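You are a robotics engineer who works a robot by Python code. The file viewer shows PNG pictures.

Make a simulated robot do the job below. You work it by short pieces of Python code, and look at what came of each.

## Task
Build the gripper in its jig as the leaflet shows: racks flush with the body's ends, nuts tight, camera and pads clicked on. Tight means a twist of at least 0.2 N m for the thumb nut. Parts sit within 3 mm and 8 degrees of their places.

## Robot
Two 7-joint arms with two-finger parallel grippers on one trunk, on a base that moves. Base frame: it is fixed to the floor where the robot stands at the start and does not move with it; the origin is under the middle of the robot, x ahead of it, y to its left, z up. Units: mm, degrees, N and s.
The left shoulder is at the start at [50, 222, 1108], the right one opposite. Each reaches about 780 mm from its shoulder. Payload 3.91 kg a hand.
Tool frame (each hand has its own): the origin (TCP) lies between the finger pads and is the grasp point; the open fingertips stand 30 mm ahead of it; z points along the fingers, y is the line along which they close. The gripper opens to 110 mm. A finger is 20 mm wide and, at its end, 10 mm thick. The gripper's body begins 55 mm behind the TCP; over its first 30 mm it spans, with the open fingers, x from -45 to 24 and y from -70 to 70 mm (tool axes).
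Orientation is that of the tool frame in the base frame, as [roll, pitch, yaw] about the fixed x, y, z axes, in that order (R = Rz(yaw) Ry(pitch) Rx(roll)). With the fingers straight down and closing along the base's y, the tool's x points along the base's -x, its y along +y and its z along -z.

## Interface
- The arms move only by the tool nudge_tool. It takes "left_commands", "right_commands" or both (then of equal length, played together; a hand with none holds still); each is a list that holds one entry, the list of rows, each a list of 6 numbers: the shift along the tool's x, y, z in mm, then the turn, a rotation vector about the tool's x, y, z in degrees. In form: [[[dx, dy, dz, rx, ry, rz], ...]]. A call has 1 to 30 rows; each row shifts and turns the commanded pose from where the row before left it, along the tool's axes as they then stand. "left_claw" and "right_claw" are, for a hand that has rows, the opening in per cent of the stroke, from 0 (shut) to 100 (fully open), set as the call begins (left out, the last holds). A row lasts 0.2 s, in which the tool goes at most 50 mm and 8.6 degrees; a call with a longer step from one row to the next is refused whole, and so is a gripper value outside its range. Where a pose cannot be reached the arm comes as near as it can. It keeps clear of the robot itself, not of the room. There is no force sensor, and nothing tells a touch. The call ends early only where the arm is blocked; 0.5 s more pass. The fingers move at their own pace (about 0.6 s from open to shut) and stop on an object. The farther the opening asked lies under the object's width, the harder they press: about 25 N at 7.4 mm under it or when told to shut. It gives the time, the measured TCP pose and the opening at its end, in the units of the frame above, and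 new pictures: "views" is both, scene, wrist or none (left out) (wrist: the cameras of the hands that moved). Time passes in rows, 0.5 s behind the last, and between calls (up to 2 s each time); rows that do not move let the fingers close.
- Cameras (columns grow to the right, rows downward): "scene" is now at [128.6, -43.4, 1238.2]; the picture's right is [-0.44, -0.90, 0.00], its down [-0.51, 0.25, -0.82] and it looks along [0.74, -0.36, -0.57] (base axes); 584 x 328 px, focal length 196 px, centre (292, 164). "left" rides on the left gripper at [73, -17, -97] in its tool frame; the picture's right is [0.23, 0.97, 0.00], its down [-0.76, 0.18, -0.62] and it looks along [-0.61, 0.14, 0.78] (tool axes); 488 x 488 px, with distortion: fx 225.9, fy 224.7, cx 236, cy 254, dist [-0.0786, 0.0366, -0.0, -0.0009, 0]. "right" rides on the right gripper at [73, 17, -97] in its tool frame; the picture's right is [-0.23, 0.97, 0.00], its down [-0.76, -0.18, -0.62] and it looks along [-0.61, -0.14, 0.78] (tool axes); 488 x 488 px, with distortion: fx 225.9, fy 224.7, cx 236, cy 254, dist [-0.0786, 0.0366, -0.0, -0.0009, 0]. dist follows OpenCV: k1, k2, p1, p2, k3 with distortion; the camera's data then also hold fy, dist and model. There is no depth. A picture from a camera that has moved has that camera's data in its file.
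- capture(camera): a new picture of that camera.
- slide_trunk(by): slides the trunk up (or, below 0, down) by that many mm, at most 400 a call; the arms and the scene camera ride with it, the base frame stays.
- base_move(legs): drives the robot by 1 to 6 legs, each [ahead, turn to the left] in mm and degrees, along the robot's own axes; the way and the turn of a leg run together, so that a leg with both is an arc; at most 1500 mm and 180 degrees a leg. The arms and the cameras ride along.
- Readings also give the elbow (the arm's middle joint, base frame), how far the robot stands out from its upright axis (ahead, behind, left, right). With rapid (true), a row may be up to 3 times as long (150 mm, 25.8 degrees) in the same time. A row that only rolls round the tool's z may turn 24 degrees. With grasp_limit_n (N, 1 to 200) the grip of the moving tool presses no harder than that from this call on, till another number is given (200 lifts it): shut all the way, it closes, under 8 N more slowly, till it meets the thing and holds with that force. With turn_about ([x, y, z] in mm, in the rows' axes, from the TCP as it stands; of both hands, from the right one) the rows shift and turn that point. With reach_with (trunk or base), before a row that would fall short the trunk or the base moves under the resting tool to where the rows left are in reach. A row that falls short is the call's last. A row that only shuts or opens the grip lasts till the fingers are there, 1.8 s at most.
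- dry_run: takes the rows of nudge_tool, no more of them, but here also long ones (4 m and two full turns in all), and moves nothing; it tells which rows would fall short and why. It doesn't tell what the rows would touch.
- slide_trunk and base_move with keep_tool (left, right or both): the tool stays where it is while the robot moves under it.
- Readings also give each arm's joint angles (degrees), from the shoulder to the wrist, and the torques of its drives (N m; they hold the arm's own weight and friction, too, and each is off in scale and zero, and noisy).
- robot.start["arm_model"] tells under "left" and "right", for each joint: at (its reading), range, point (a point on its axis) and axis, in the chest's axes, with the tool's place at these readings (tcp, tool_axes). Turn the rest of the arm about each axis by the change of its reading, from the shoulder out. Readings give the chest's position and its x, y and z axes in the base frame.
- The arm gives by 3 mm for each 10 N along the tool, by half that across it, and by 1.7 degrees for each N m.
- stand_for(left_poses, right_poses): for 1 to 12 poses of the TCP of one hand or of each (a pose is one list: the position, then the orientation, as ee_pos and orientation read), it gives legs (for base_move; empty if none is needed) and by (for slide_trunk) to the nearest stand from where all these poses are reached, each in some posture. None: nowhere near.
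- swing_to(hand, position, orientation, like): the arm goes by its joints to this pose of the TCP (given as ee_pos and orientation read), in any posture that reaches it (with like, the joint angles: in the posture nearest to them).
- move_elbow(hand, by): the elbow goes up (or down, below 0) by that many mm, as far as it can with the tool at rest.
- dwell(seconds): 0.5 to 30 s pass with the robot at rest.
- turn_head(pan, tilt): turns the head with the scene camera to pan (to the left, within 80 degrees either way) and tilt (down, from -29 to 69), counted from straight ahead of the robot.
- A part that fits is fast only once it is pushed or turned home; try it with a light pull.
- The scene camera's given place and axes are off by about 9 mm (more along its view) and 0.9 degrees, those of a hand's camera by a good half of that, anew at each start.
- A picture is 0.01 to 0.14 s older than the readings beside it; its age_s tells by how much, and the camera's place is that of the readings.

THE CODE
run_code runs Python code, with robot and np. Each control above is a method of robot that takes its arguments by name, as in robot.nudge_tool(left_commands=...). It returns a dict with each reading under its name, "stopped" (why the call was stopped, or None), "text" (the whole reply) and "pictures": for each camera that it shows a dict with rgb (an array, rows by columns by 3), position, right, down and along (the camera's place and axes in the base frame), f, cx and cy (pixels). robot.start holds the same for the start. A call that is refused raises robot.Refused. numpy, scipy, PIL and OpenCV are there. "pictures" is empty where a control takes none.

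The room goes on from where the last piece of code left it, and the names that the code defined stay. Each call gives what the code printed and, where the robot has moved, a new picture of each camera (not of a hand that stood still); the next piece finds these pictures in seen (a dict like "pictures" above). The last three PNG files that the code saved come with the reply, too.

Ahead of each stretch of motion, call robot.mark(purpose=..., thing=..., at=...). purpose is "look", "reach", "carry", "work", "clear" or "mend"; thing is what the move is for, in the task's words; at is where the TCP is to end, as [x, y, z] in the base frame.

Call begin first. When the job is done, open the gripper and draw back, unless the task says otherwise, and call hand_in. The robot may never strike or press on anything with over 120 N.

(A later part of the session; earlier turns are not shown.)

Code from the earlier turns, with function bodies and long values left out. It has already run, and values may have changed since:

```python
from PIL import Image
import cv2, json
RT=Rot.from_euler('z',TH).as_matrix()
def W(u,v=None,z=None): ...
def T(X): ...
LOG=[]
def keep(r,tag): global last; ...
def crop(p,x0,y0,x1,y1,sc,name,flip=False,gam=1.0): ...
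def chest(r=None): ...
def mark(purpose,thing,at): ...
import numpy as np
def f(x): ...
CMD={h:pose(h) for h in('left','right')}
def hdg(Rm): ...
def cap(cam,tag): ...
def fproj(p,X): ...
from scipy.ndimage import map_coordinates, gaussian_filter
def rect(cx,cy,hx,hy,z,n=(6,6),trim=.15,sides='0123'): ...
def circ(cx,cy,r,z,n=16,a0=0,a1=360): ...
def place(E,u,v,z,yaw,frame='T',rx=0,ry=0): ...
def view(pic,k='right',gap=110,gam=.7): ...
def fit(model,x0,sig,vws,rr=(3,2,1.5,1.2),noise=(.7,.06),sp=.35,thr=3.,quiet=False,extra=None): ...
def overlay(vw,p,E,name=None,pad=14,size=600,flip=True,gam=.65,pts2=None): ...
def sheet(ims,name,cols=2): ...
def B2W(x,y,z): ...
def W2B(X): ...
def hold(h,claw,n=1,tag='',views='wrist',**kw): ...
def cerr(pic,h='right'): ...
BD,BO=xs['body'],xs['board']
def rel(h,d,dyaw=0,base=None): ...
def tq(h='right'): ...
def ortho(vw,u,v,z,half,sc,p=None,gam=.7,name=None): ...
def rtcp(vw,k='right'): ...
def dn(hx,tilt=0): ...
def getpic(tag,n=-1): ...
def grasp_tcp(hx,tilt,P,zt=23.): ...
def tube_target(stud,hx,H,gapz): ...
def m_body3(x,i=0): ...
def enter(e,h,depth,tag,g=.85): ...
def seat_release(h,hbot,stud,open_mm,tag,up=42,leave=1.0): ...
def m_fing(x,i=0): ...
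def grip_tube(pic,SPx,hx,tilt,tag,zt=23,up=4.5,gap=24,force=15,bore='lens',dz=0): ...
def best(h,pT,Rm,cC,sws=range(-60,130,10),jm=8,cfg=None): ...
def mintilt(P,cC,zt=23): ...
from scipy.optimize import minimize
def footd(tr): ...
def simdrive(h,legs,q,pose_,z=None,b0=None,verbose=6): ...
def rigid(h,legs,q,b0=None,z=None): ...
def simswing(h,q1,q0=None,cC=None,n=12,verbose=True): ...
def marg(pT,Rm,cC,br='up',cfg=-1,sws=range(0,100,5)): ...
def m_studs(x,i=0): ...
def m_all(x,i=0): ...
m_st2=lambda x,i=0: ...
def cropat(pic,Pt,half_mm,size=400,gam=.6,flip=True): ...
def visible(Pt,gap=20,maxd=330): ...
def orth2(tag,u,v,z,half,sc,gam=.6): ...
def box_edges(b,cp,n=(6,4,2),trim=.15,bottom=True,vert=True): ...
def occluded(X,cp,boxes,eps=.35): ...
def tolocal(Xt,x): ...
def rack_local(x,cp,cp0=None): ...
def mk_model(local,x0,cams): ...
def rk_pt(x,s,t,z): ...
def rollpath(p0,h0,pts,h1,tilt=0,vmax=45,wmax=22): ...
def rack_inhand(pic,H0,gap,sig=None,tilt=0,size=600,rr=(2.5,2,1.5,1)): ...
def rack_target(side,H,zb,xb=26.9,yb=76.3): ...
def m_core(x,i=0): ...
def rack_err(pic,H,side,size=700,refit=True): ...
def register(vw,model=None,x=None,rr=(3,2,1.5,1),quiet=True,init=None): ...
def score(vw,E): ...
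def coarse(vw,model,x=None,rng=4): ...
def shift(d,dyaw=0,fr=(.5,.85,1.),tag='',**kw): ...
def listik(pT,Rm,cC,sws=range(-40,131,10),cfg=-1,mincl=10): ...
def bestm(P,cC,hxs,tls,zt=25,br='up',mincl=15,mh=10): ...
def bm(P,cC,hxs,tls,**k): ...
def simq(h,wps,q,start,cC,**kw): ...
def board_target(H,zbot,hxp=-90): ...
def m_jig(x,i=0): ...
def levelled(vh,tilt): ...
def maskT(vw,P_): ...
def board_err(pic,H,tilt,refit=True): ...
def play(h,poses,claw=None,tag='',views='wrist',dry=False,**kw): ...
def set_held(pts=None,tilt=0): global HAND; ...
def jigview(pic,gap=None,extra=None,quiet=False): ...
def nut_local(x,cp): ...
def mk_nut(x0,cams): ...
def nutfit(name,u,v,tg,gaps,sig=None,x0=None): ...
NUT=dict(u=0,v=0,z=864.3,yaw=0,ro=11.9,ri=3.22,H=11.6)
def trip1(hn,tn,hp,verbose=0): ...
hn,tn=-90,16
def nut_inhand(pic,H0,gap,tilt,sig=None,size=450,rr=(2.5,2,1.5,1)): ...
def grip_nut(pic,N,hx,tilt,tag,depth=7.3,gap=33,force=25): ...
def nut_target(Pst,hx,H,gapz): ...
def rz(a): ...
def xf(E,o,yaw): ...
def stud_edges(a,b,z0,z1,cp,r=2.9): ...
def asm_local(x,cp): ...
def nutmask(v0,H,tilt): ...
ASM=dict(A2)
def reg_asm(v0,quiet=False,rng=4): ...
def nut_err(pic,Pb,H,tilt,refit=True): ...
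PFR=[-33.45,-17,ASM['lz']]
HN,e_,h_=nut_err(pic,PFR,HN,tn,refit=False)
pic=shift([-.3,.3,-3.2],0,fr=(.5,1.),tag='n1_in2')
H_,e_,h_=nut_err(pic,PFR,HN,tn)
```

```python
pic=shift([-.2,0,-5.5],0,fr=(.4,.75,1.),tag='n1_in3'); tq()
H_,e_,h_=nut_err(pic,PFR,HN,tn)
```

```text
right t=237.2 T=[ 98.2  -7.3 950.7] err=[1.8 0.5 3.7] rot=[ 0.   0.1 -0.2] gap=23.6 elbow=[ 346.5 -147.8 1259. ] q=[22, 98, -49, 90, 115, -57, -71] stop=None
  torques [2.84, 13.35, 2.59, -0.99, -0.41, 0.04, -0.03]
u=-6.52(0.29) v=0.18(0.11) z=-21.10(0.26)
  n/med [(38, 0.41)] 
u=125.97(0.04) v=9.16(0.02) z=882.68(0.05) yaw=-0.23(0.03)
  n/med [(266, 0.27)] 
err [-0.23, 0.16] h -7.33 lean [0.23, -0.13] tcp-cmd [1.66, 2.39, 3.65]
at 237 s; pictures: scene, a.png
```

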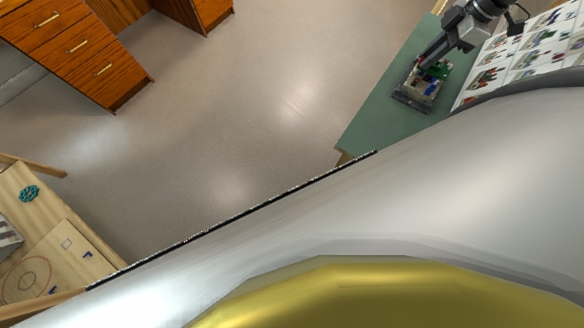

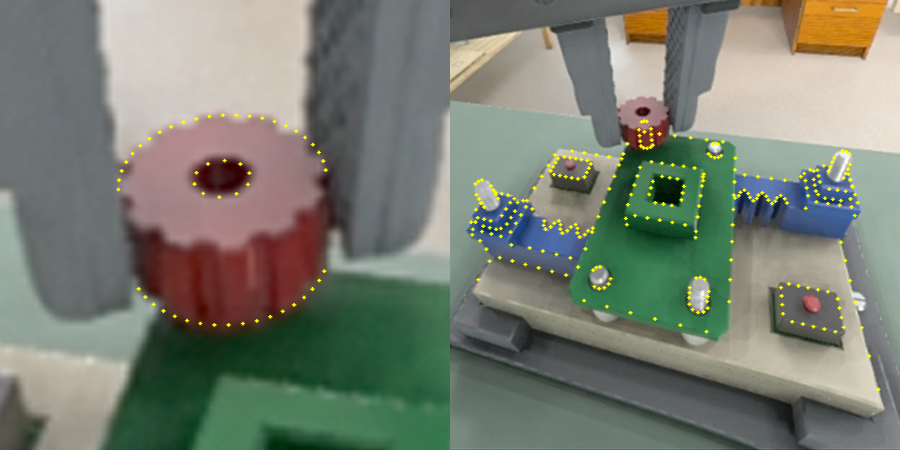

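```python
hx0=112
bias=np.array([1.3,2.0,-1.2])
Ptop=T(B2W(PFR[0],PFR[1],39.6+30))-bias
mark('reach','thumb nut',W(*Ptop))
play('right',[rel('right',[0,0,4.2])],tag='n1_unload',views='none')
p0=T(CMD['right'][0]); tip0=p0+(dn(27,tn)[:,2]@RT)*26
r=hold('right',32/1.1,tag='n1_rel',views='none')
ps=[]
for f,zup in ((.06,3),(.22,6),(.45,6),(.7,5),(.9,3),(1,0)):
    tl_=tn*max(0,1-f*1.6); hx_=27+(hx0-27)*f; tip=tip0*(1-f)+(Ptop-[0,0,26])*f+[0,0,zup]
    ps.append((W(*grasp_tcp(hx_,tl_,tip,26)),dn(hx_,tl_)))
print(simq('right',ps,np.array(last['right_joint angles']),CMD['right'],chest()))
r=play('right',ps,tag='n1_up',rapid=True); pic=r['pictures']['right']; cerr(pic)
def nut_on(pic,Pb,ztop,gap=None,size=450):
    """nut on its stud: its top, and the tool's place, in the body frame"""
    gap=gap or last['right_finger_gap']; v0=view(pic,gap=gap); m0=v0['m'].copy()
    maskT(v0,[T(B2W(Pb[0]+13*np.cos(a),Pb[1]+13*np.sin(a),ztop+c)) for a in np.arange(12)*np.pi/6 for c in(1,-13)])
    vh=reg_asm(v0,quiet=True); o=T(B2W(Pb[0],Pb[1],ztop)); x0=dict(NUT,u=o[0],v=o[1],z=o[2]); vn=dict(vh,m=m0)
    m=mk_nut(x0,[T(vh['p']['position'])]); x=fit(m,x0,dict(u=.15,v=.15,z=2),[vn],rr=(3,2,1.5,1),noise=None,quiet=True)
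    tp,Rt=rtcp(vh); tip=W2B(tp+Rt[:,2]*30); nt=W2B(W(x['u'],x['v'],x['z']))
    print('nut top',nt.round(2).tolist(),'tips',tip.round(2).tolist(),'off',(tip-nt)[:2].round(2).tolist(),'hx',round(hdg(Rt),1),'tcp-cmd',(T(tp)-T(CMD['right'][0])).round(2).tolist())
    nut_on.vh=vn; sheet([overlay(vn,vh['p'],m(x),None,pad=22,size=size),overlay(vh,vh['p'],reg_asm.E,None,size=size)],'a.png'); return nt,tip
nt,tip=nut_on(pic,PFR,45.9)
```

```text
right t=237.7 T=[ 98.2  -7.2 950.7] err=[ 1.7  0.6 -0.5] rot=[-0.   0.1 -0.2] gap=23.6 elbow=[ 343.7 -148.9 1258.3] q=[22, 98, -49, 90, 115, -57, -71] stop=None
right t=238.3 T=[ 98.6  -6.6 949.4] err=[ 2.2  1.2 -1.8] rot=[-0.3 -0.4 -0.3] gap=31.6 elbow=[ 344.5 -150.  1258. ] q=[22, 97, -48, 90, 114, -57, -71] stop=None
(array([  24.1,   90.6,  -41.2,   95.3,   88.9,  -72.8, -136.3]), {'arm': 70, 'hand': 81, 'err': np.float64(0.0), 'jm': 36, 'j6': 59, 'j4': 96, 'dq': 5, 'sw': 78})
right t=239.9 T=[ 91.8  -9.2 953.6] err=[ 1.2  0.7 -0.8] rot=[ 0.  -0.   0.2] gap=31.6 elbow=[ 332.4 -141.5 1230.7] q=[23, 91, -41, 95, 89, -72, -137] stop=None
  true-cmd [0.99, 1.76, -1.31] [-0.06, -0.25, 0.19]
nut top [-33.69, -16.99, 45.91] tips [-34.96, -15.68, 39.56] off [-1.27, 1.31] hx 112.6 tcp-cmd [-0.34, 3.35, -1.24]
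at 240 s; pictures: scene, right, a.png
```

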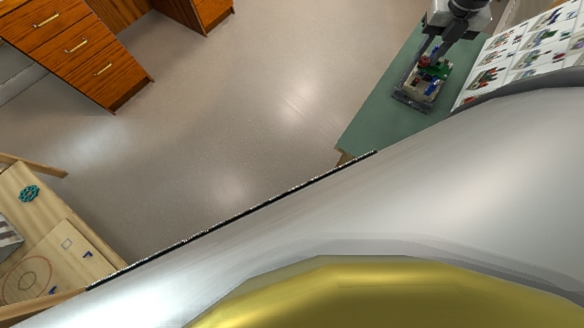

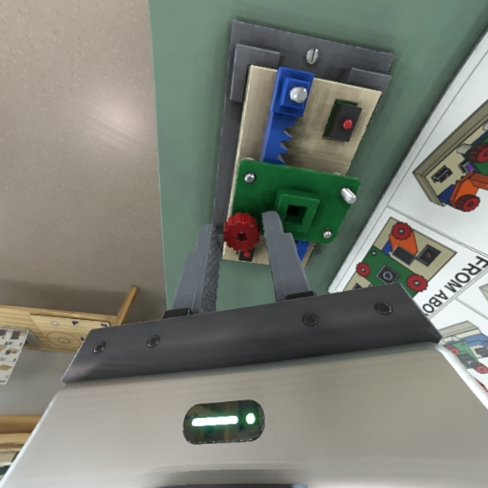

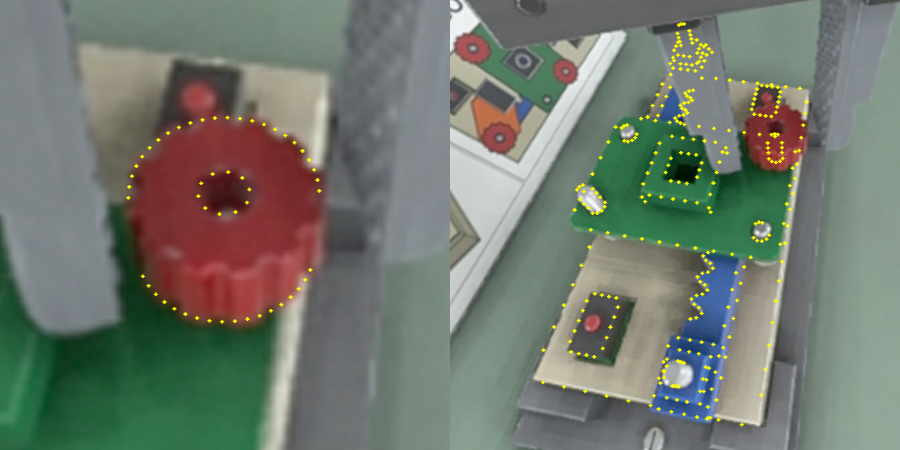

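```python
mark('work','thumb nut',rel('right',[1,-1,0])[0])
r=play('right',[rel('right',[.6,-.6,0]),rel('right',[1.0,-1.0,0]),rel('right',[1.0,-1.0,0]),rel('right',[1.0,-1.0,0])],claw=0,tag='n1_g2',grasp_limit_n=30); pic=r['pictures']['right']
nt,tip=nut_on(pic,PFR,45.9)
def roll(deg,dz=0,step=22.5,tag='',claw=None,**kw):
    """clockwise seen from above for deg>0"""
    n=int(np.ceil(abs(deg)/step-1e-6)); ps=[rel('right',[0,0,dz*(k+1)/n],-deg*(k+1)/n) for k in range(n)]
    if dz: kw['rapid']=True
    return play('right',ps,claw=claw,tag=tag,**kw)
if last['right_finger_gap']<26:
    tq(); r=roll(135,-1.0,tag='n1_t1'); pic=r['pictures']['right']; tq()
    nt,tip=nut_on(pic,PFR,45)
```

```text
right t=241.3 T=[ 91.7  -9.5 954.1] err=[ 0.1  1.5 -0.3] rot=[-0.1 -0.   0.1] gap=24.1 elbow=[ 334.6 -142.5 1232.5] q=[23, 91, -41, 96, 90, -72, -137] stop=None
nut top [-33.57, -17.03, 47.78] tips [-33.99, -15.9, 41.01] off [-0.42, 1.13] hx 112.5 tcp-cmd [-0.32, 4.16, 0.21]
  torques [5.99, 17.02, 4.63, 0.46, -0.05, -0.16, 0.0]
right t=242.8 T=[ 92.   -9.2 951.5] err=[ 0.4  1.8 -1.9] rot=[ 0.1 -0.  -0.1] gap=24.1 elbow=[ 334.6 -142.5 1232.5] q=[22, 91, -40, 96, 89, -72, -1] stop=None
  torques [5.02, 16.2, 4.24, -0.06, 0.03, 0.07, -0.04]
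nut top [-33.6, -17.19, 45.44] tips [-32.49, -18.32, 39.14] off [1.11, -1.13] hx -22.8 tcp-cmd [1.29, 1.67, -0.66]
at 243 s; pictures: scene, right, a.png
```

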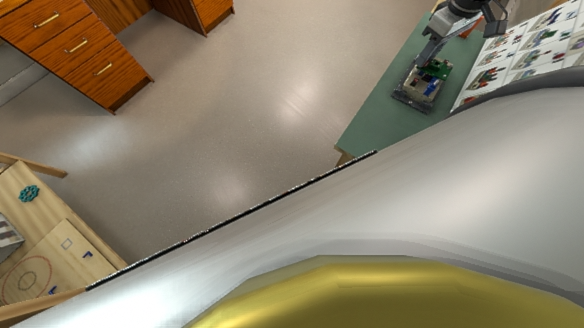

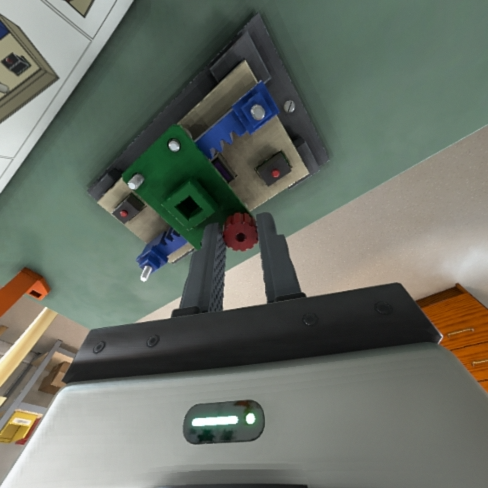

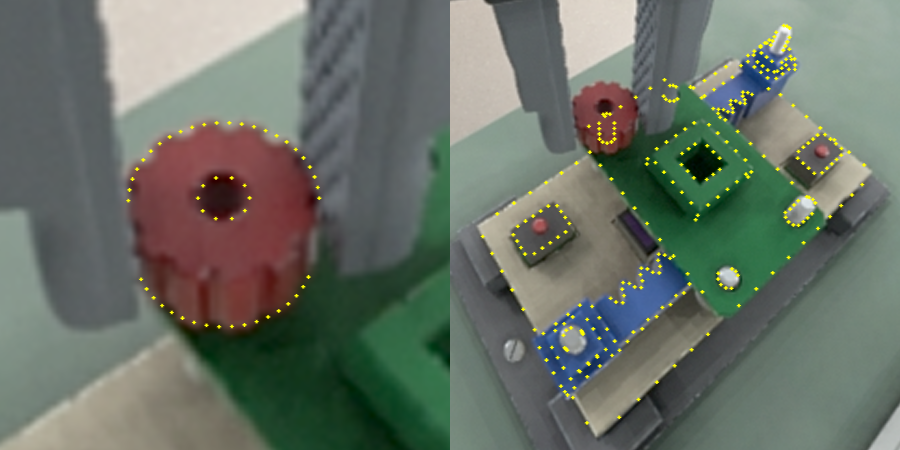

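```python
r=roll(165,-1.5,step=21,tag='n1_t2'); pic=r['pictures']['right']; tq()
nt,tip=nut_on(pic,PFR,44)
```

```text
right t=244.9 T=[ 91.7  -8.7 951.1] err=[ 0.1  2.2 -0.8] rot=[-0.1  0.3 -0.2] gap=24.1 elbow=[ 331.1 -140.9 1232.6] q=[20, 92, -39, 96, 90, -71, 163] stop=None
  torques [3.42, 16.56, 3.03, -0.2, -0.11, -0.35, 0.06]
nut top [-33.55, -17.05, 45.11] tips [-35.39, -16.69, 39.3] off [-1.84, 0.36] hx 172.4 tcp-cmd [-1.47, 3.27, 1.0]
at 245 s; pictures: scene, right, a.png
```

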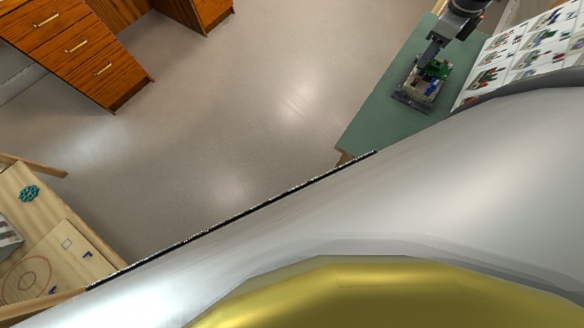

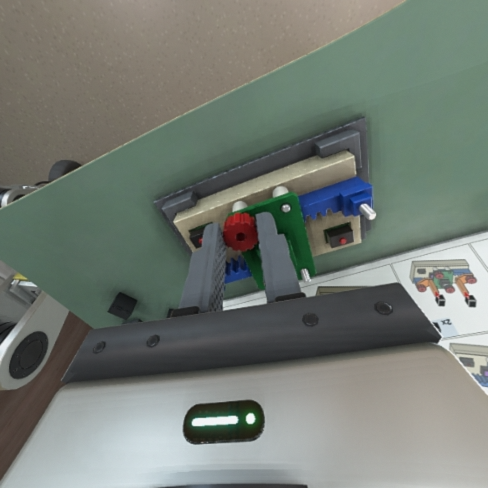

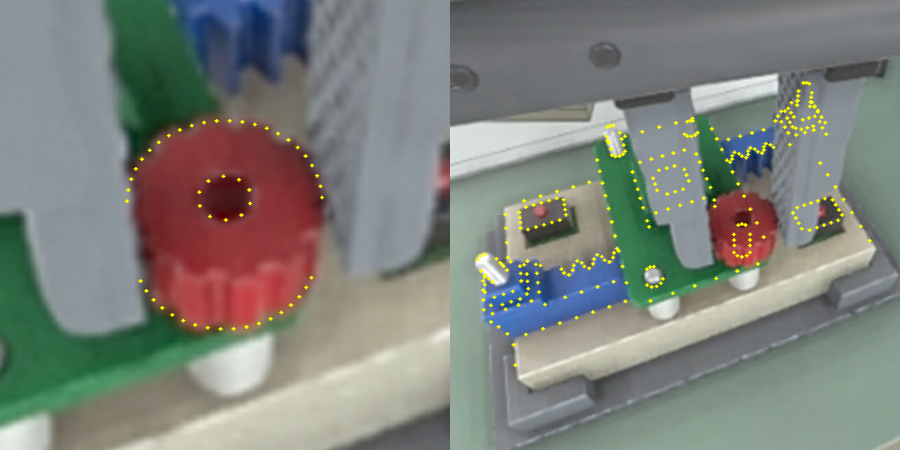

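```python
pic=shift([0,0,4.5],0,fr=(.6,1.),tag='n1_pull'); tq()
nt,tip=nut_on(pic,PFR,45)
sc=cap('scene','n1_pull'); crop(sc,385,35,465,105,10,'b.png',gam=.75)
```

```text
right t=245.5 T=[ 92.5  -9.3 951.5] err=[ 0.9  1.6 -4.9] rot=[-0.2  0.2 -0.1] gap=24.1 elbow=[ 334.5 -141.7 1233.8] q=[20, 92, -39, 96, 90, -71, 163] stop=None
  torques [7.08, 17.92, 5.44, 0.06, -0.05, -0.22, -0.1]
nut top [-33.52, -17.02, 46.19] tips [-35.07, -16.73, 39.82] off [-1.55, 0.29] hx 172.5 tcp-cmd [-1.2, 3.32, -2.98]
at 246 s; pictures: scene, a.png, b.png
```

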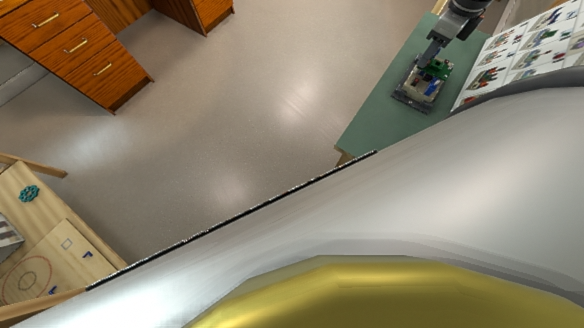

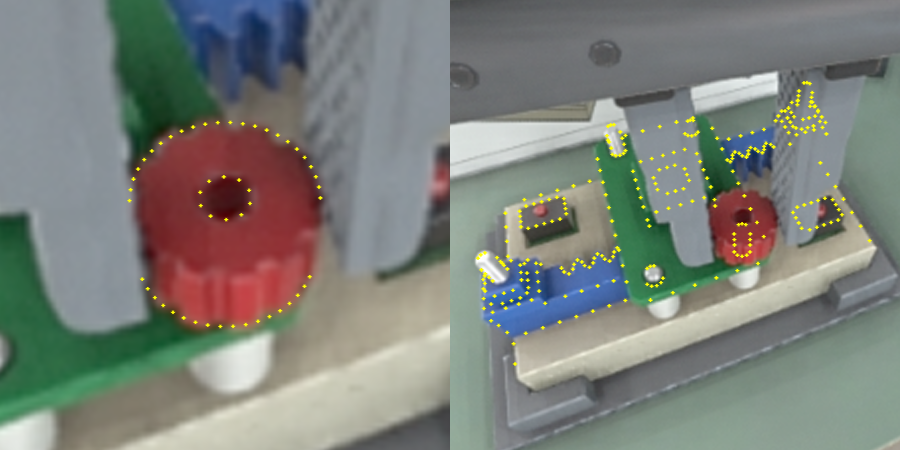

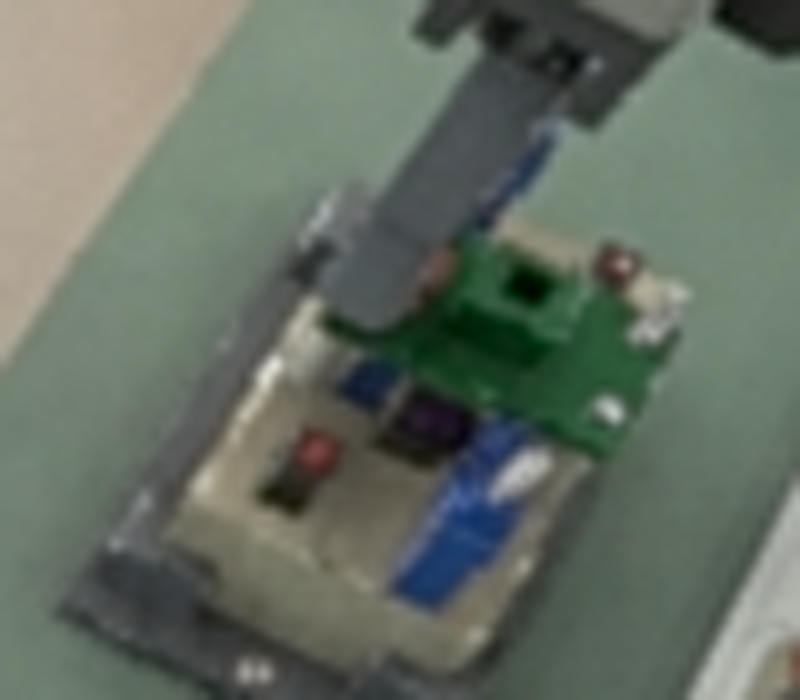

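```python
def allow(): return last["right joints allow a turn about the tool's z of"]
print([k for k in last if 'allow' in k],allow())
def rollc(deg,claw,tag,dz=0,pre=None,**kw):
    """first the claw, then a roll (clockwise from above for deg>0)"""
    n=int(np.ceil(abs(deg)/23.5)); base=CMD['right']; ps=list(pre or [base]); b=ps[-1]
    ps+=[rel('right',[0,0,dz*(k+1)/n],-deg*(k+1)/n,base=b) for k in range(n)]
    if dz: kw['rapid']=True
    return play('right',ps,claw=claw,tag=tag,**kw)['pictures']['right']
play('right',[rel('right',[0,0,-3.6])],tag='n1_unl',views='none')
q7=last['right_joint angles'][6]
pic=rollc(-(q7+163),30/1.1,'n1_b1'); nt,tip=nut_on(pic,PFR,45)
```

```text
["right joints allow a turn about the tool's z of"] [10.0, -330.0]
right t=246.0 T=[ 93.   -9.6 951.7] err=[ 1.4  1.3 -1.1] rot=[-0.1  0.2  0. ] gap=24.1 elbow=[ 332.2 -142.4 1235.1] q=[20, 92, -39, 96, 90, -71, 163] stop=None
right t=249.9 T=[ 93.8 -11.1 951.9] err=[ 2.3 -0.2 -0.9] rot=[ 0.1 -0.2  0.1] gap=29.9 elbow=[ 332.2 -142.4 1235.1] q=[18, 91, -37, 96, 90, -72, -163] stop=None
nut top [-33.81, -17.18, 45.64] tips [-34.29, -17.47, 38.97] off [-0.48, -0.29] hx 138.6 tcp-cmd [-0.61, 2.54, -0.23]
at 250 s; pictures: scene, right, a.png
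```

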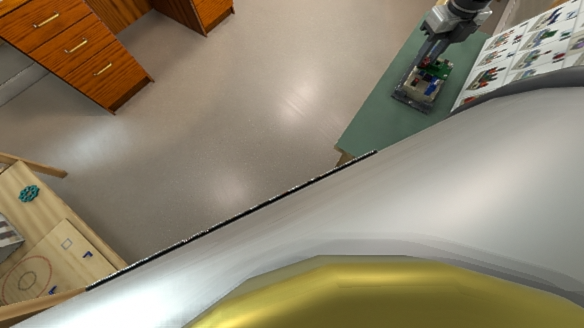

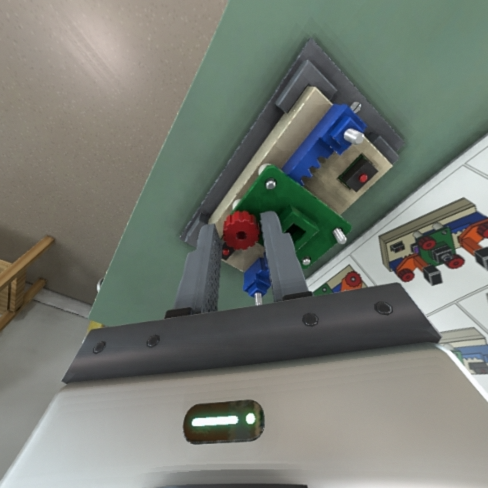

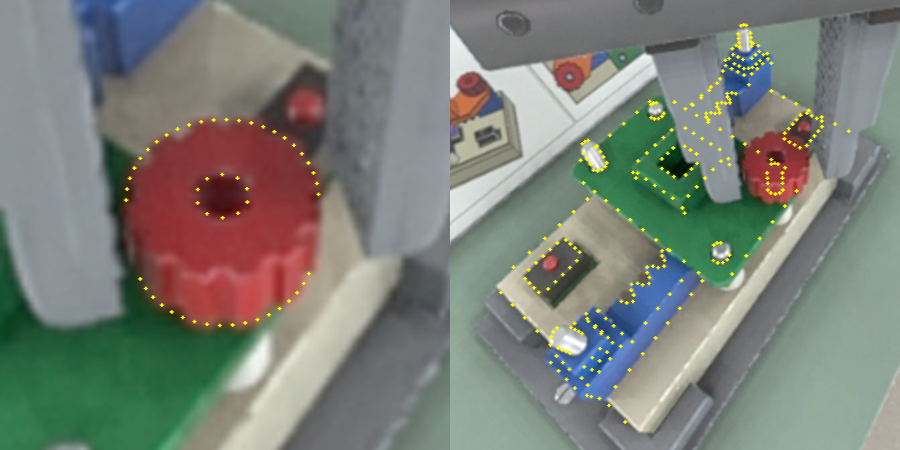

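```python
pic=rollc(326,0,'n1_t3',grasp_limit_n=22); tq(); nt,tip=nut_on(pic,PFR,45)
a=Image.open('a.png').copy()
pic=rollc(-326,30/1.1,'n1_b2'); nt,tip=nut_on(pic,PFR,45); a.save('b.png')
```

```text
right t=253.7 T=[ 93.1 -10.3 950.9] err=[ 1.5  0.6 -1.9] rot=[-0.   0.  -0.2] gap=23.9 elbow=[ 331.  -140.6 1234.6] q=[17, 92, -36, 96, 90, -71, 163] stop=None
  torques [6.4, 15.48, 5.05, 0.08, 0.2, 0.3, -0.07]
nut top [-33.39, -16.94, 44.15] tips [-32.26, -16.76, 38.13] off [1.13, 0.18] hx 172.5 tcp-cmd [1.41, 3.22, -1.07]
right t=257.4 T=[ 92.6 -10.1 951.4] err=[ 1.   0.8 -1.4] rot=[-0.1 -0.1 -0. ] gap=29.6 elbow=[ 334.2 -140.4 1232.3] q=[16, 91, -34, 95, 90, -72, -163] stop=None
nut top [-33.77, -17.09, 44.55] tips [-33.94, -16.36, 39.12] off [-0.17, 0.74] hx 138.7 tcp-cmd [-0.29, 3.7, -0.08]
at 258 s; pictures: scene, a.png, b.png
```

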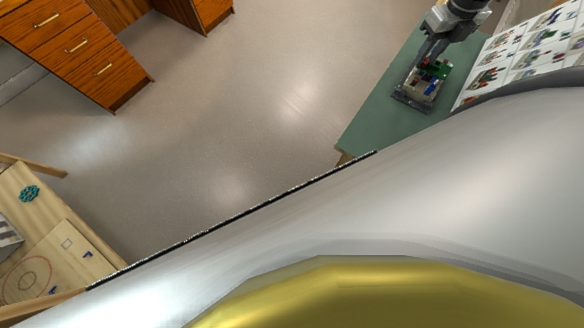

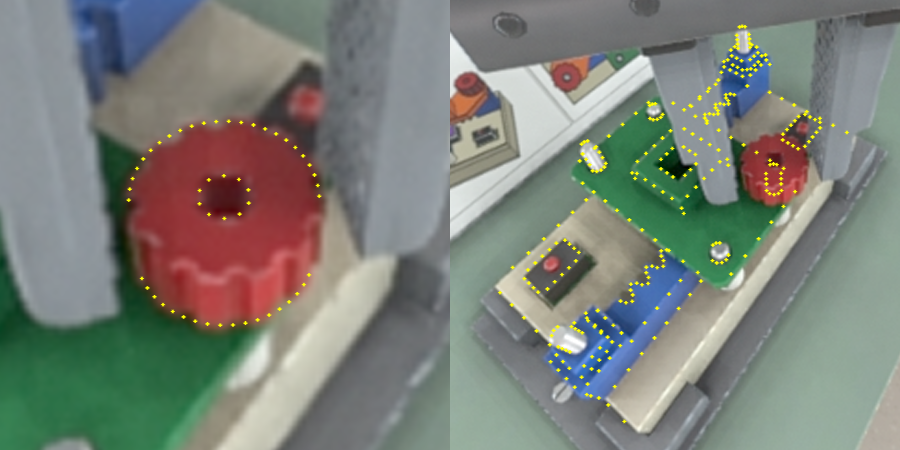

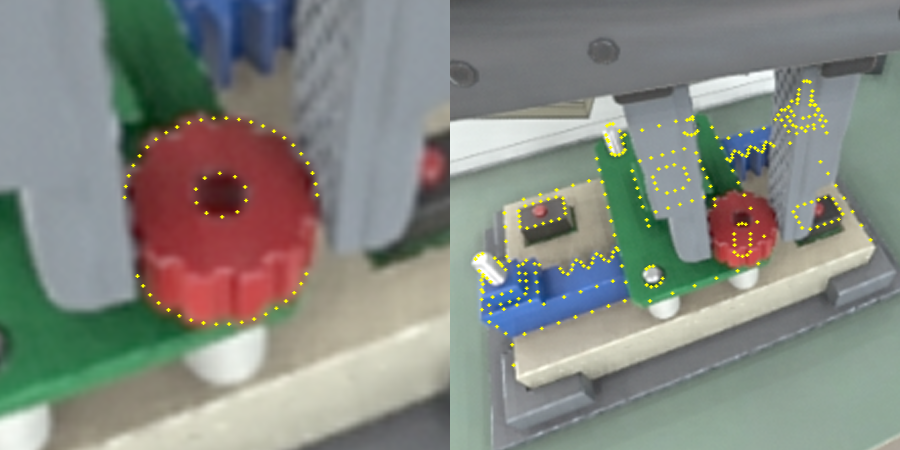

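```python
def centre_d(nt,tip,Pb,hx,g=.7):
    ax=tip[:2]-1.3*np.array([np.cos(np.radians(hx)),np.sin(np.radians(hx))]); d=np.array(Pb[:2])-ax
    return d*g if np.linalg.norm(d)>.7 else d*0
def stroke(Pb,nt,tip,tag,ztip,force=22,back=True,deg=326):
    d=centre_d(nt,tip,Pb,hdg(CMD['right'][1])); dz=ztip-tip[2]; dz=dz if abs(dz)>.35 else 0
    pre=None
    if dz or d.any(): pre=[rel('right',[d[0],d[1],dz])]*3
    pic=rollc(deg,0,tag,pre=pre,grasp_limit_n=force); tq(); print('  end of stroke:',end=' '); n1_,t1_=nut_on(pic,Pb,nt[2]-1); a=Image.open('a.png').copy(); a.save('b.png')
    if not back: return n1_,t1_
    pic=rollc(-deg,30/1.1,tag+'b'); return nut_on(pic,Pb,nt[2]-1.1)
nt,tip=stroke(PFR,nt,tip,'n1_t4',38.2)
```

```text
right t=262.0 T=[ 94.3 -10.7 950.7] err=[ 2.7  0.3 -1.2] rot=[-0.2 -0.4 -0.3] gap=23.7 elbow=[ 329.8 -142.4 1234.5] q=[15, 91, -34, 95, 90, -72, 164] stop=None
  torques [5.84, 14.29, 4.44, 0.15, 0.25, 0.27, 0.01]
  end of stroke: nut top [-33.35, -16.72, 43.65] tips [-32.04, -16.85, 38.19] off [1.3, -0.13] hx 172.5 tcp-cmd [1.46, 3.18, -0.09]
right t=265.6 T=[ 93.2  -8.7 951.1] err=[ 1.6  2.3 -0.8] rot=[-0.2 -0.2  0.2] gap=29.4 elbow=[ 334.5 -140.6 1230.8] q=[14, 91, -33, 95, 90, -72, -163] stop=None
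nut top [-33.74, -17.16, 44.1] tips [-33.06, -17.4, 39.15] off [0.68, -0.24] hx 138.9 tcp-cmd [0.49, 2.61, 0.87]
at 266 s; pictures: scene, b.png, a.png
```

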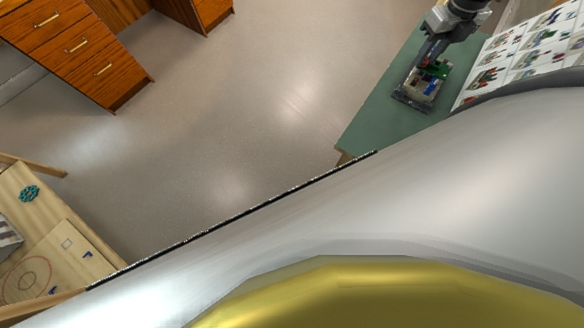

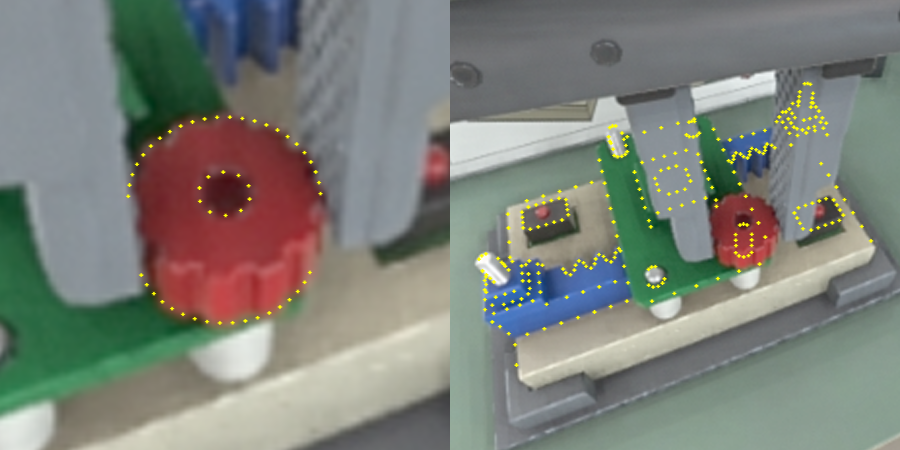

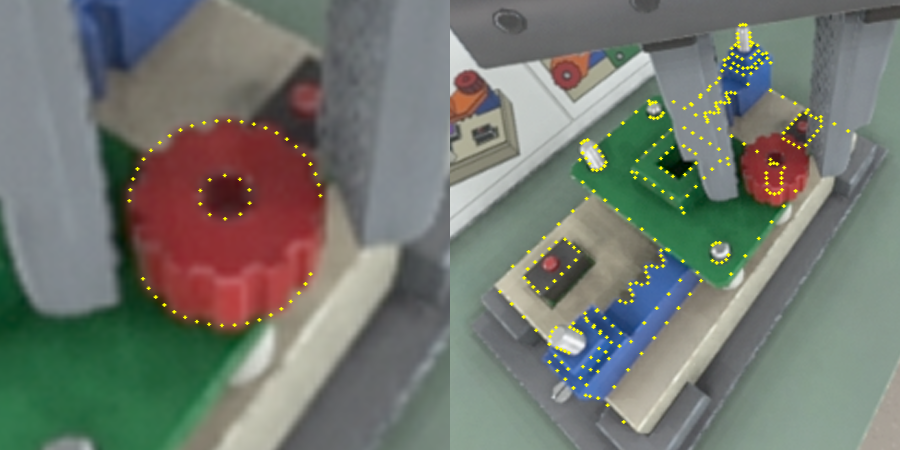

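```python
nt,tip=stroke(PFR,nt,tip,'n1_t5',37.9,force=25)
```

```text
right t=269.5 T=[ 95.   -9.6 952.1] err=[4.4 0.5 1.4] rot=[-0.2 -0.5  0.3] gap=23.3 elbow=[ 334.5 -140.6 1230.8] q=[14, 91, -32, 95, 90, -72, 163] stop=None
  torques [6.65, 13.73, 5.17, 0.08, -0.19, 0.99, 0.0]
  end of stroke: nut top [-33.55, -17.02, 41.02] tips [-31.59, -17.17, 37.97] off [1.96, -0.16] hx 172.8 tcp-cmd [2.81, 2.01, 0.94]
right t=273.4 T=[ 92.6 -10.  951.4] err=[2.  0.  0.7] rot=[-0.2 -0.2 -0. ] gap=29.9 elbow=[ 332.2 -140.2 1231.9] q=[13, 91, -31, 95, 89, -72, -163] stop=None
nut top [-33.66, -17.21, 43.59] tips [-33.8, -18.3, 38.84] off [-0.14, -1.09] hx 138.8 tcp-cmd [0.73, 0.88, 1.82]
at 273 s; pictures: scene, b.png, a.png
```

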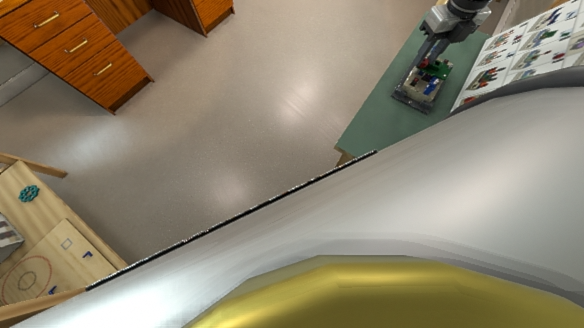

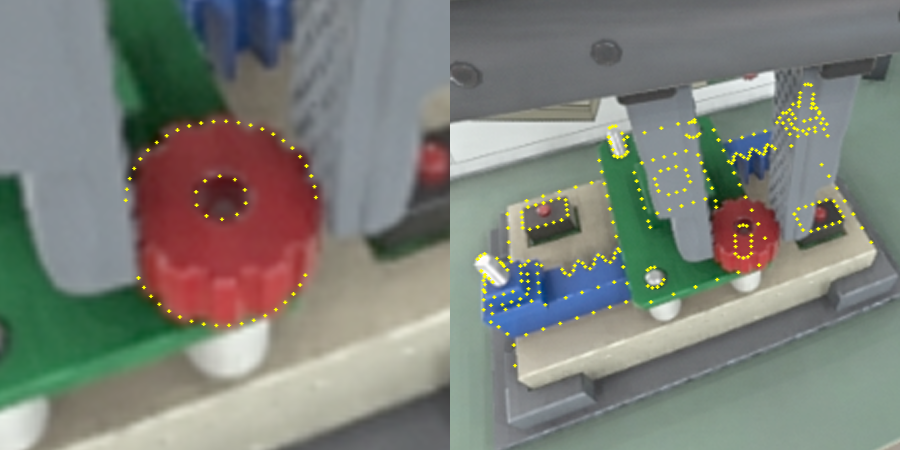

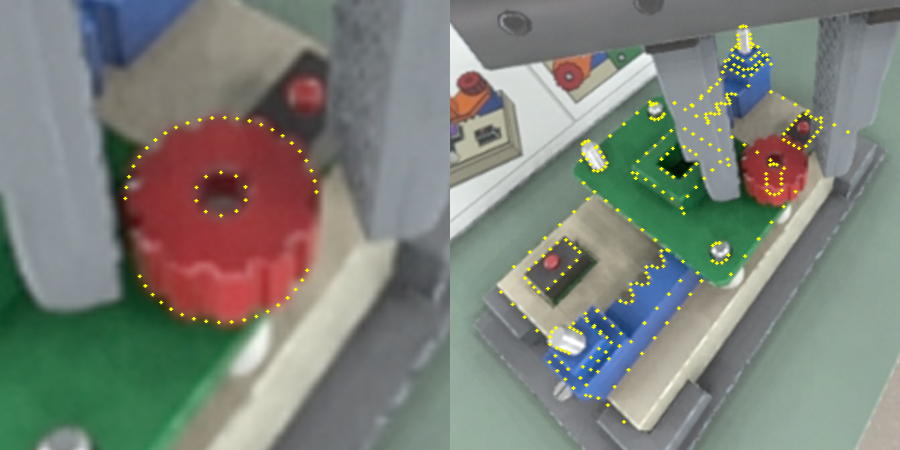

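```python
ims=[]
for t in ('n1_up','n1_b1','n1_b2','n1_t4b','n1_t5b','n1_t1','n1_t2','n1_t3','n1_t4','n1_t5'):
    p_=getpic(t); g_=[e['r']['right_finger_gap'] for e in LOG if e['tag']==t and e['cam']=='right'][-1]
    print(t,end=' '); v0=view(p_,gap=g_); m0=v0['m'].copy()
    maskT(v0,[T(B2W(PFR[0]+13*np.cos(a),PFR[1]+13*np.sin(a),44+c)) for a in np.arange(12)*np.pi/6 for c in(2,-13)])
    vh=reg_asm(v0,quiet=True); o=T(B2W(PFR[0],PFR[1],44)); cp=W2B(vh['p']['position'])
    x0=dict(NUT,u=o[0],v=o[1],z=o[2]); mb=lambda x,i=0:place(circ(0,0,x['ri'],0,16),x['u'],x['v'],x['z'],0)
    x=fit(mb,x0,dict(z=3,ri=.2,u=.1,v=.1),[dict(vh,m=m0)],rr=(2.5,2,1.5,1),noise=None,quiet=True); print(round(x['z']-BD['z'],2),round(x['ri'],2),cp.round(1),vh['d'].round(1))
    ims.append(ortho(vh,o[0],o[1],o[2],18,9,gam=.55))
sheet(ims,'a.png',5)
```

```text
n1_up 46.13 3.1 [-50.3  65.9 171.4] [ 1.4 -1.8 -0.1 -0.4]
n1_b1 45.55 3.14 [-83.6  49.3 170.8] [ 2.4  0.5 -0.5 -0.3]
n1_b2 44.53 3.19 [-83.5  50.6 170.8] [ 0.3  0.6 -1.6 -0.4]
n1_t4b 44.06 3.07 [-83.3  49.1 170.8] [ 0.3  0.7 -2.2 -0.6]
n1_t5b 43.61 3.03 [-83.8  48.5 170.4] [ 0.9  0.2 -1.8 -0.7]
n1_t1 46.02 3.25 [ 35.4 -66.  171. ] [-0.6  1.3 -0.8 -0.3]
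n1_t2 44.93 3.14 [-112.5   11.4  171.7] [ 2.3 -0.3 -0.9 -0.5]
n1_t3 44.23 3.04 [-110.5   11.2  169.9] [-0.5 -1.7 -0.1 -0.6]
n1_t4 43.58 2.94 [-111.    11.3  169.4] [ 0.1 -1.2 -1.8 -0.7]
n1_t5 40.81 3.32 [-111.    10.8  169. ] [ 1.  -0.6  0.1 -0.2]
at 273 s; pictures: a.png
```

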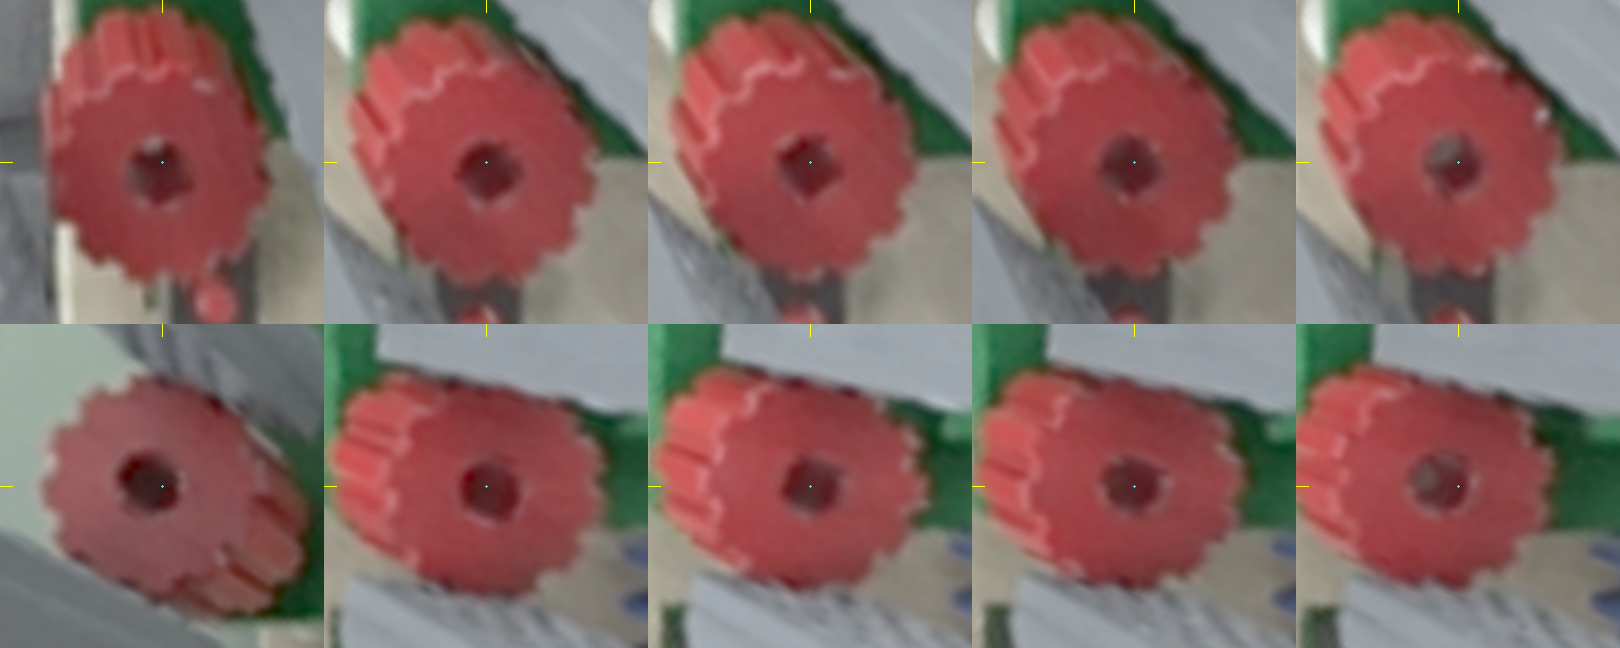

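```python
def redness(pic):
    im=pic['rgb'].astype(float); return (im[...,0]-im[...,1])/(im.sum(-1)+30)
def lobes(ph,ro=12.15,rg=10.9,w=.30):
    a=[];r=[]
    for k in range(12):
        for d,rr_ in((-w,ro),(0,ro),(w,ro),(w+.07,rg),(1-w-.07,rg)): a.append(np.radians(ph+30*(k+d))); r.append(rr_)
    a=np.array(a);r=np.array(r); return np.c_[r*np.cos(a),r*np.sin(a)]
def nut_sil(vh,cen,ph,box,S=6,H=11.6):
    P2=lobes(ph)+cen[:2]; top=(fproj(vh['p'],W(np.c_[P2,np.full(len(P2),cen[2])]))-box[:2])*S-.5; bot=(fproj(vh['p'],W(np.c_[P2,np.full(len(P2),cen[2]-H)]))-box[:2])*S-.5
    im=np.zeros((box[2]*S,box[2]*S),np.uint8); f=lambda p:np.round(p*16).astype(np.int32)
    cv2.fillPoly(im,[f(top)],255,cv2.LINE_8,4); cv2.fillPoly(im,[f(bot)],255,cv2.LINE_8,4)
    for i in range(len(P2)): cv2.fillConvexPoly(im,f(np.array([top[i-1],top[i],bot[i],bot[i-1]])),255,cv2.LINE_8,4)
    return gaussian_filter(cv2.resize(im,(box[2],box[2]),interpolation=cv2.INTER_AREA)/255.,.6)
def nut_z(vh,Pb,z0,m0,free_xy=False,H=11.6):
    o=T(B2W(Pb[0],Pb[1],z0)); c=fproj(vh['p'],W(o[0],o[1],o[2]-5)[None])[0]; box=np.array([int(c[0])-28,int(c[1])-28,56]); sl=np.s_[box[1]:box[1]+56,box[0]:box[0]+56]
    rd=redness(vh['raw'])[sl]; sil=nut_sil(vh,o,0,box); inn=np.median(rd[sil>.95]); ob=np.clip((rd-.03)/(inn*.85-.03),0,1)
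    bc=fproj(vh['p'],W(*o)[None])[0]-box[:2]; yy,xx=np.mgrid[:56,:56]+.5; w=(m0[sl]==0)&(np.hypot(xx-bc[0],yy-bc[1])>9)&(gaussian_filter(sil,2.5)>.03)
    cost=lambda z,ph,du=0,dv=0:((nut_sil(vh,o+[du,dv,z],ph,box,H=H)-ob)[w]**2).sum()
    g_=[(cost(z,ph),z,ph) for z in np.arange(-3,3.1,1) for ph in range(0,30,5)]; _,z,ph=min(g_)
    s=minimize(lambda p:cost(p[0],p[1]*10,p[2],p[3])+(p[2]**2+p[3]**2)*(.2 if free_xy else 30),[z,ph/10,0,0],method='Nelder-Mead',options=dict(xatol=.02,fatol=.01,initial_simplex=np.array([z,ph/10,0,0])+np.vstack([np.zeros(4),np.diag([.6,.3,.2,.2])])))
    return z0+s.x[0],(s.x[1]*10)%30,s.x[2:],s.fun
for t in ('n1_up','n1_t1','n1_t2','n1_b1','n1_t3','n1_b2','n1_t4','n1_t4b','n1_t5','n1_t5b'):
    p_=getpic(t); g_=[e['r']['right_finger_gap'] for e in LOG if e['tag']==t and e['cam']=='right'][-1]
    v0=view(p_,gap=g_); m0=v0['m'].copy()
    maskT(v0,[T(B2W(PFR[0]+13*np.cos(a),PFR[1]+13*np.sin(a),44+c)) for a in np.arange(12)*np.pi/6 for c in(2,-13)])
    vh=reg_asm(v0,quiet=True); z,ph,dxy,c_=nut_z(vh,PFR,44,m0); tp,Rt=rtcp(vh)
    print(t,round(z,2),'phase',round(ph,1),'hx',round(hdg(Rt),1),dxy.round(2),round(c_,1),'tips',W2B(tp+Rt[:,2]*30).round(1))
```

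```text
n1_up 45.95 phase 20.3 hx 112.6 [-0.3 -0.1] 33.7 tips [-35.  -15.7  39.6]
n1_t1 44.97 phase 4.8 hx -22.8 [-0.1 -0.1] 16.5 tips [-32.5 -18.3  39.1]
n1_t2 44.65 phase 18.9 hx 172.4 [ 0.  -0.1] 5.2 tips [-35.4 -16.7  39.3]
n1_b1 45.42 phase 19.3 hx 138.6 [-0.3 -0.3] 21.4 tips [-34.3 -17.5  39. ]
n1_t3 44.17 phase 26.6 hx 172.5 [0.1 0.1] 6.3 tips [-32.3 -16.8  38.1]
n1_b2 44.43 phase 26.0 hx 138.7 [-0.3 -0.2] 16.6 tips [-33.9 -16.4  39.1]
n1_t4 43.59 phase 6.5 hx 172.5 [0.  0.1] 6.5 tips [-32.  -16.9  38.2]
n1_t4b 43.97 phase 6.7 hx 138.9 [-0.3 -0.2] 18.4 tips [-33.1 -17.4  39.2]
n1_t5 40.93 phase 10.2 hx 172.8 [-0.  -0.1] 5.9 tips [-31.6 -17.2  38. ]
n1_t5b 43.82 phase 9.9 hx 138.8 [-0.3 -0.2] 18.5 tips [-33.8 -18.3  38.9]
at 273 s; pictures: none, as the robot has not moved
```

```python
def regtag(t,Pb=PFR,z=44):
    p_=getpic(t); g_=[e['r']['right_finger_gap'] for e in LOG if e['tag']==t and e['cam']=='right'][-1]
    v0=view(p_,gap=g_); m0=v0['m'].copy()
    maskT(v0,[T(B2W(Pb[0]+13*np.cos(a),Pb[1]+13*np.sin(a),z+c)) for a in np.arange(12)*np.pi/6 for c in(2,-13)])
    return reg_asm(v0,quiet=True),m0
ims=[]
for t in ('n1_b1','n1_b2','n1_t4b','n1_t5b','n1_t2','n1_t3','n1_t4','n1_t5'):
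    vh,_=regtag(t); o=T(B2W(-28,-3,ASM['bz'])); im=ortho(vh,*o,40,5,gam=.6)
    for k in range(0,400,50): im[k,::4]=(255,255,0); im[::4,k]=(255,255,0)
    ims.append(im)
sheet(ims,'a.png',4)
```

```text
at 273 s; pictures: a.png
```

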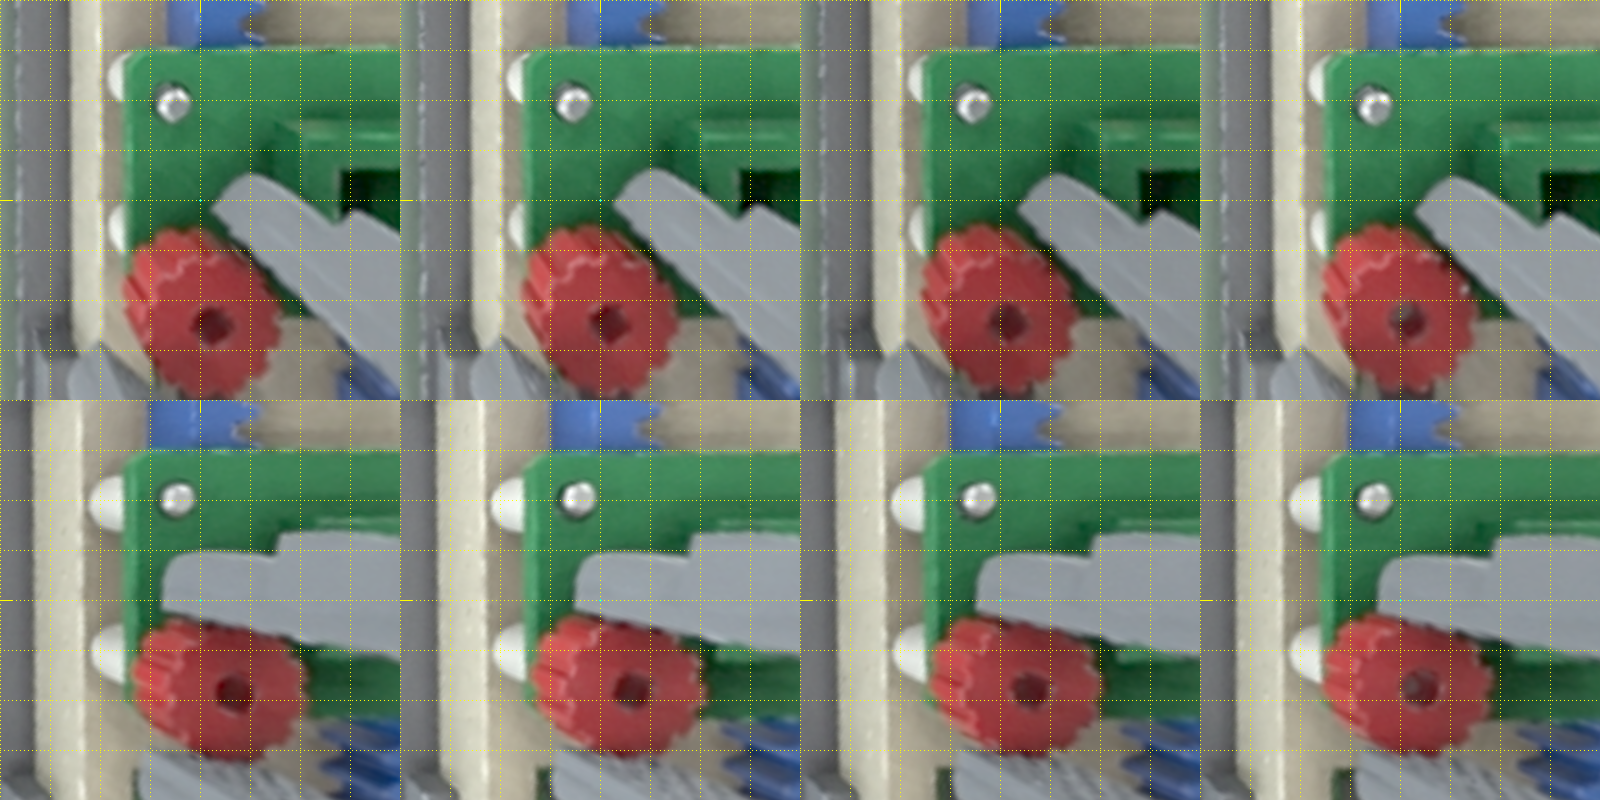

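```python
def m_near(x,cp):
    """board only, for a close registration"""
    z=x['bz']; bb=(-x['bo'],x['bo'],-x['bo'],x['bo'],z,z+x['bh'])
    E=[rect(0,0,x['bl'],x['bw'],z,(16,12),.1),box_edges(bb,cp,(5,5,2),bottom=False),rect(0,0,x['so'],x['so'],z+x['bh'],(3,3),.25)]
    return xf(np.vstack(E),[x['bx'],x['by'],0],x['byaw']),[bb]
pic=shift([-.6,.9,-1.3],0,fr=(.6,1.),tag='n1_low'); tq()
nt,tip=nut_on(pic,PFR,42.6)
```

```text
right t=273.8 T=[ 92.5  -9.9 951.3] err=[ 2.5 -0.8  1.9] rot=[-0.2 -0.4 -0.1] gap=30.2 elbow=[ 333.2 -141.  1230.7] q=[13, 91, -31, 95, 89, -72, -163] stop=None
  torques [5.62, 14.11, 4.26, -0.75, -0.57, 0.65, -0.13]
nut top [-33.6, -17.15, 43.53] tips [-33.74, -18.16, 38.69] off [-0.14, -1.01] hx 138.8 tcp-cmd [1.34, 0.13, 2.96]
at 274 s; pictures: scene, a.png
```

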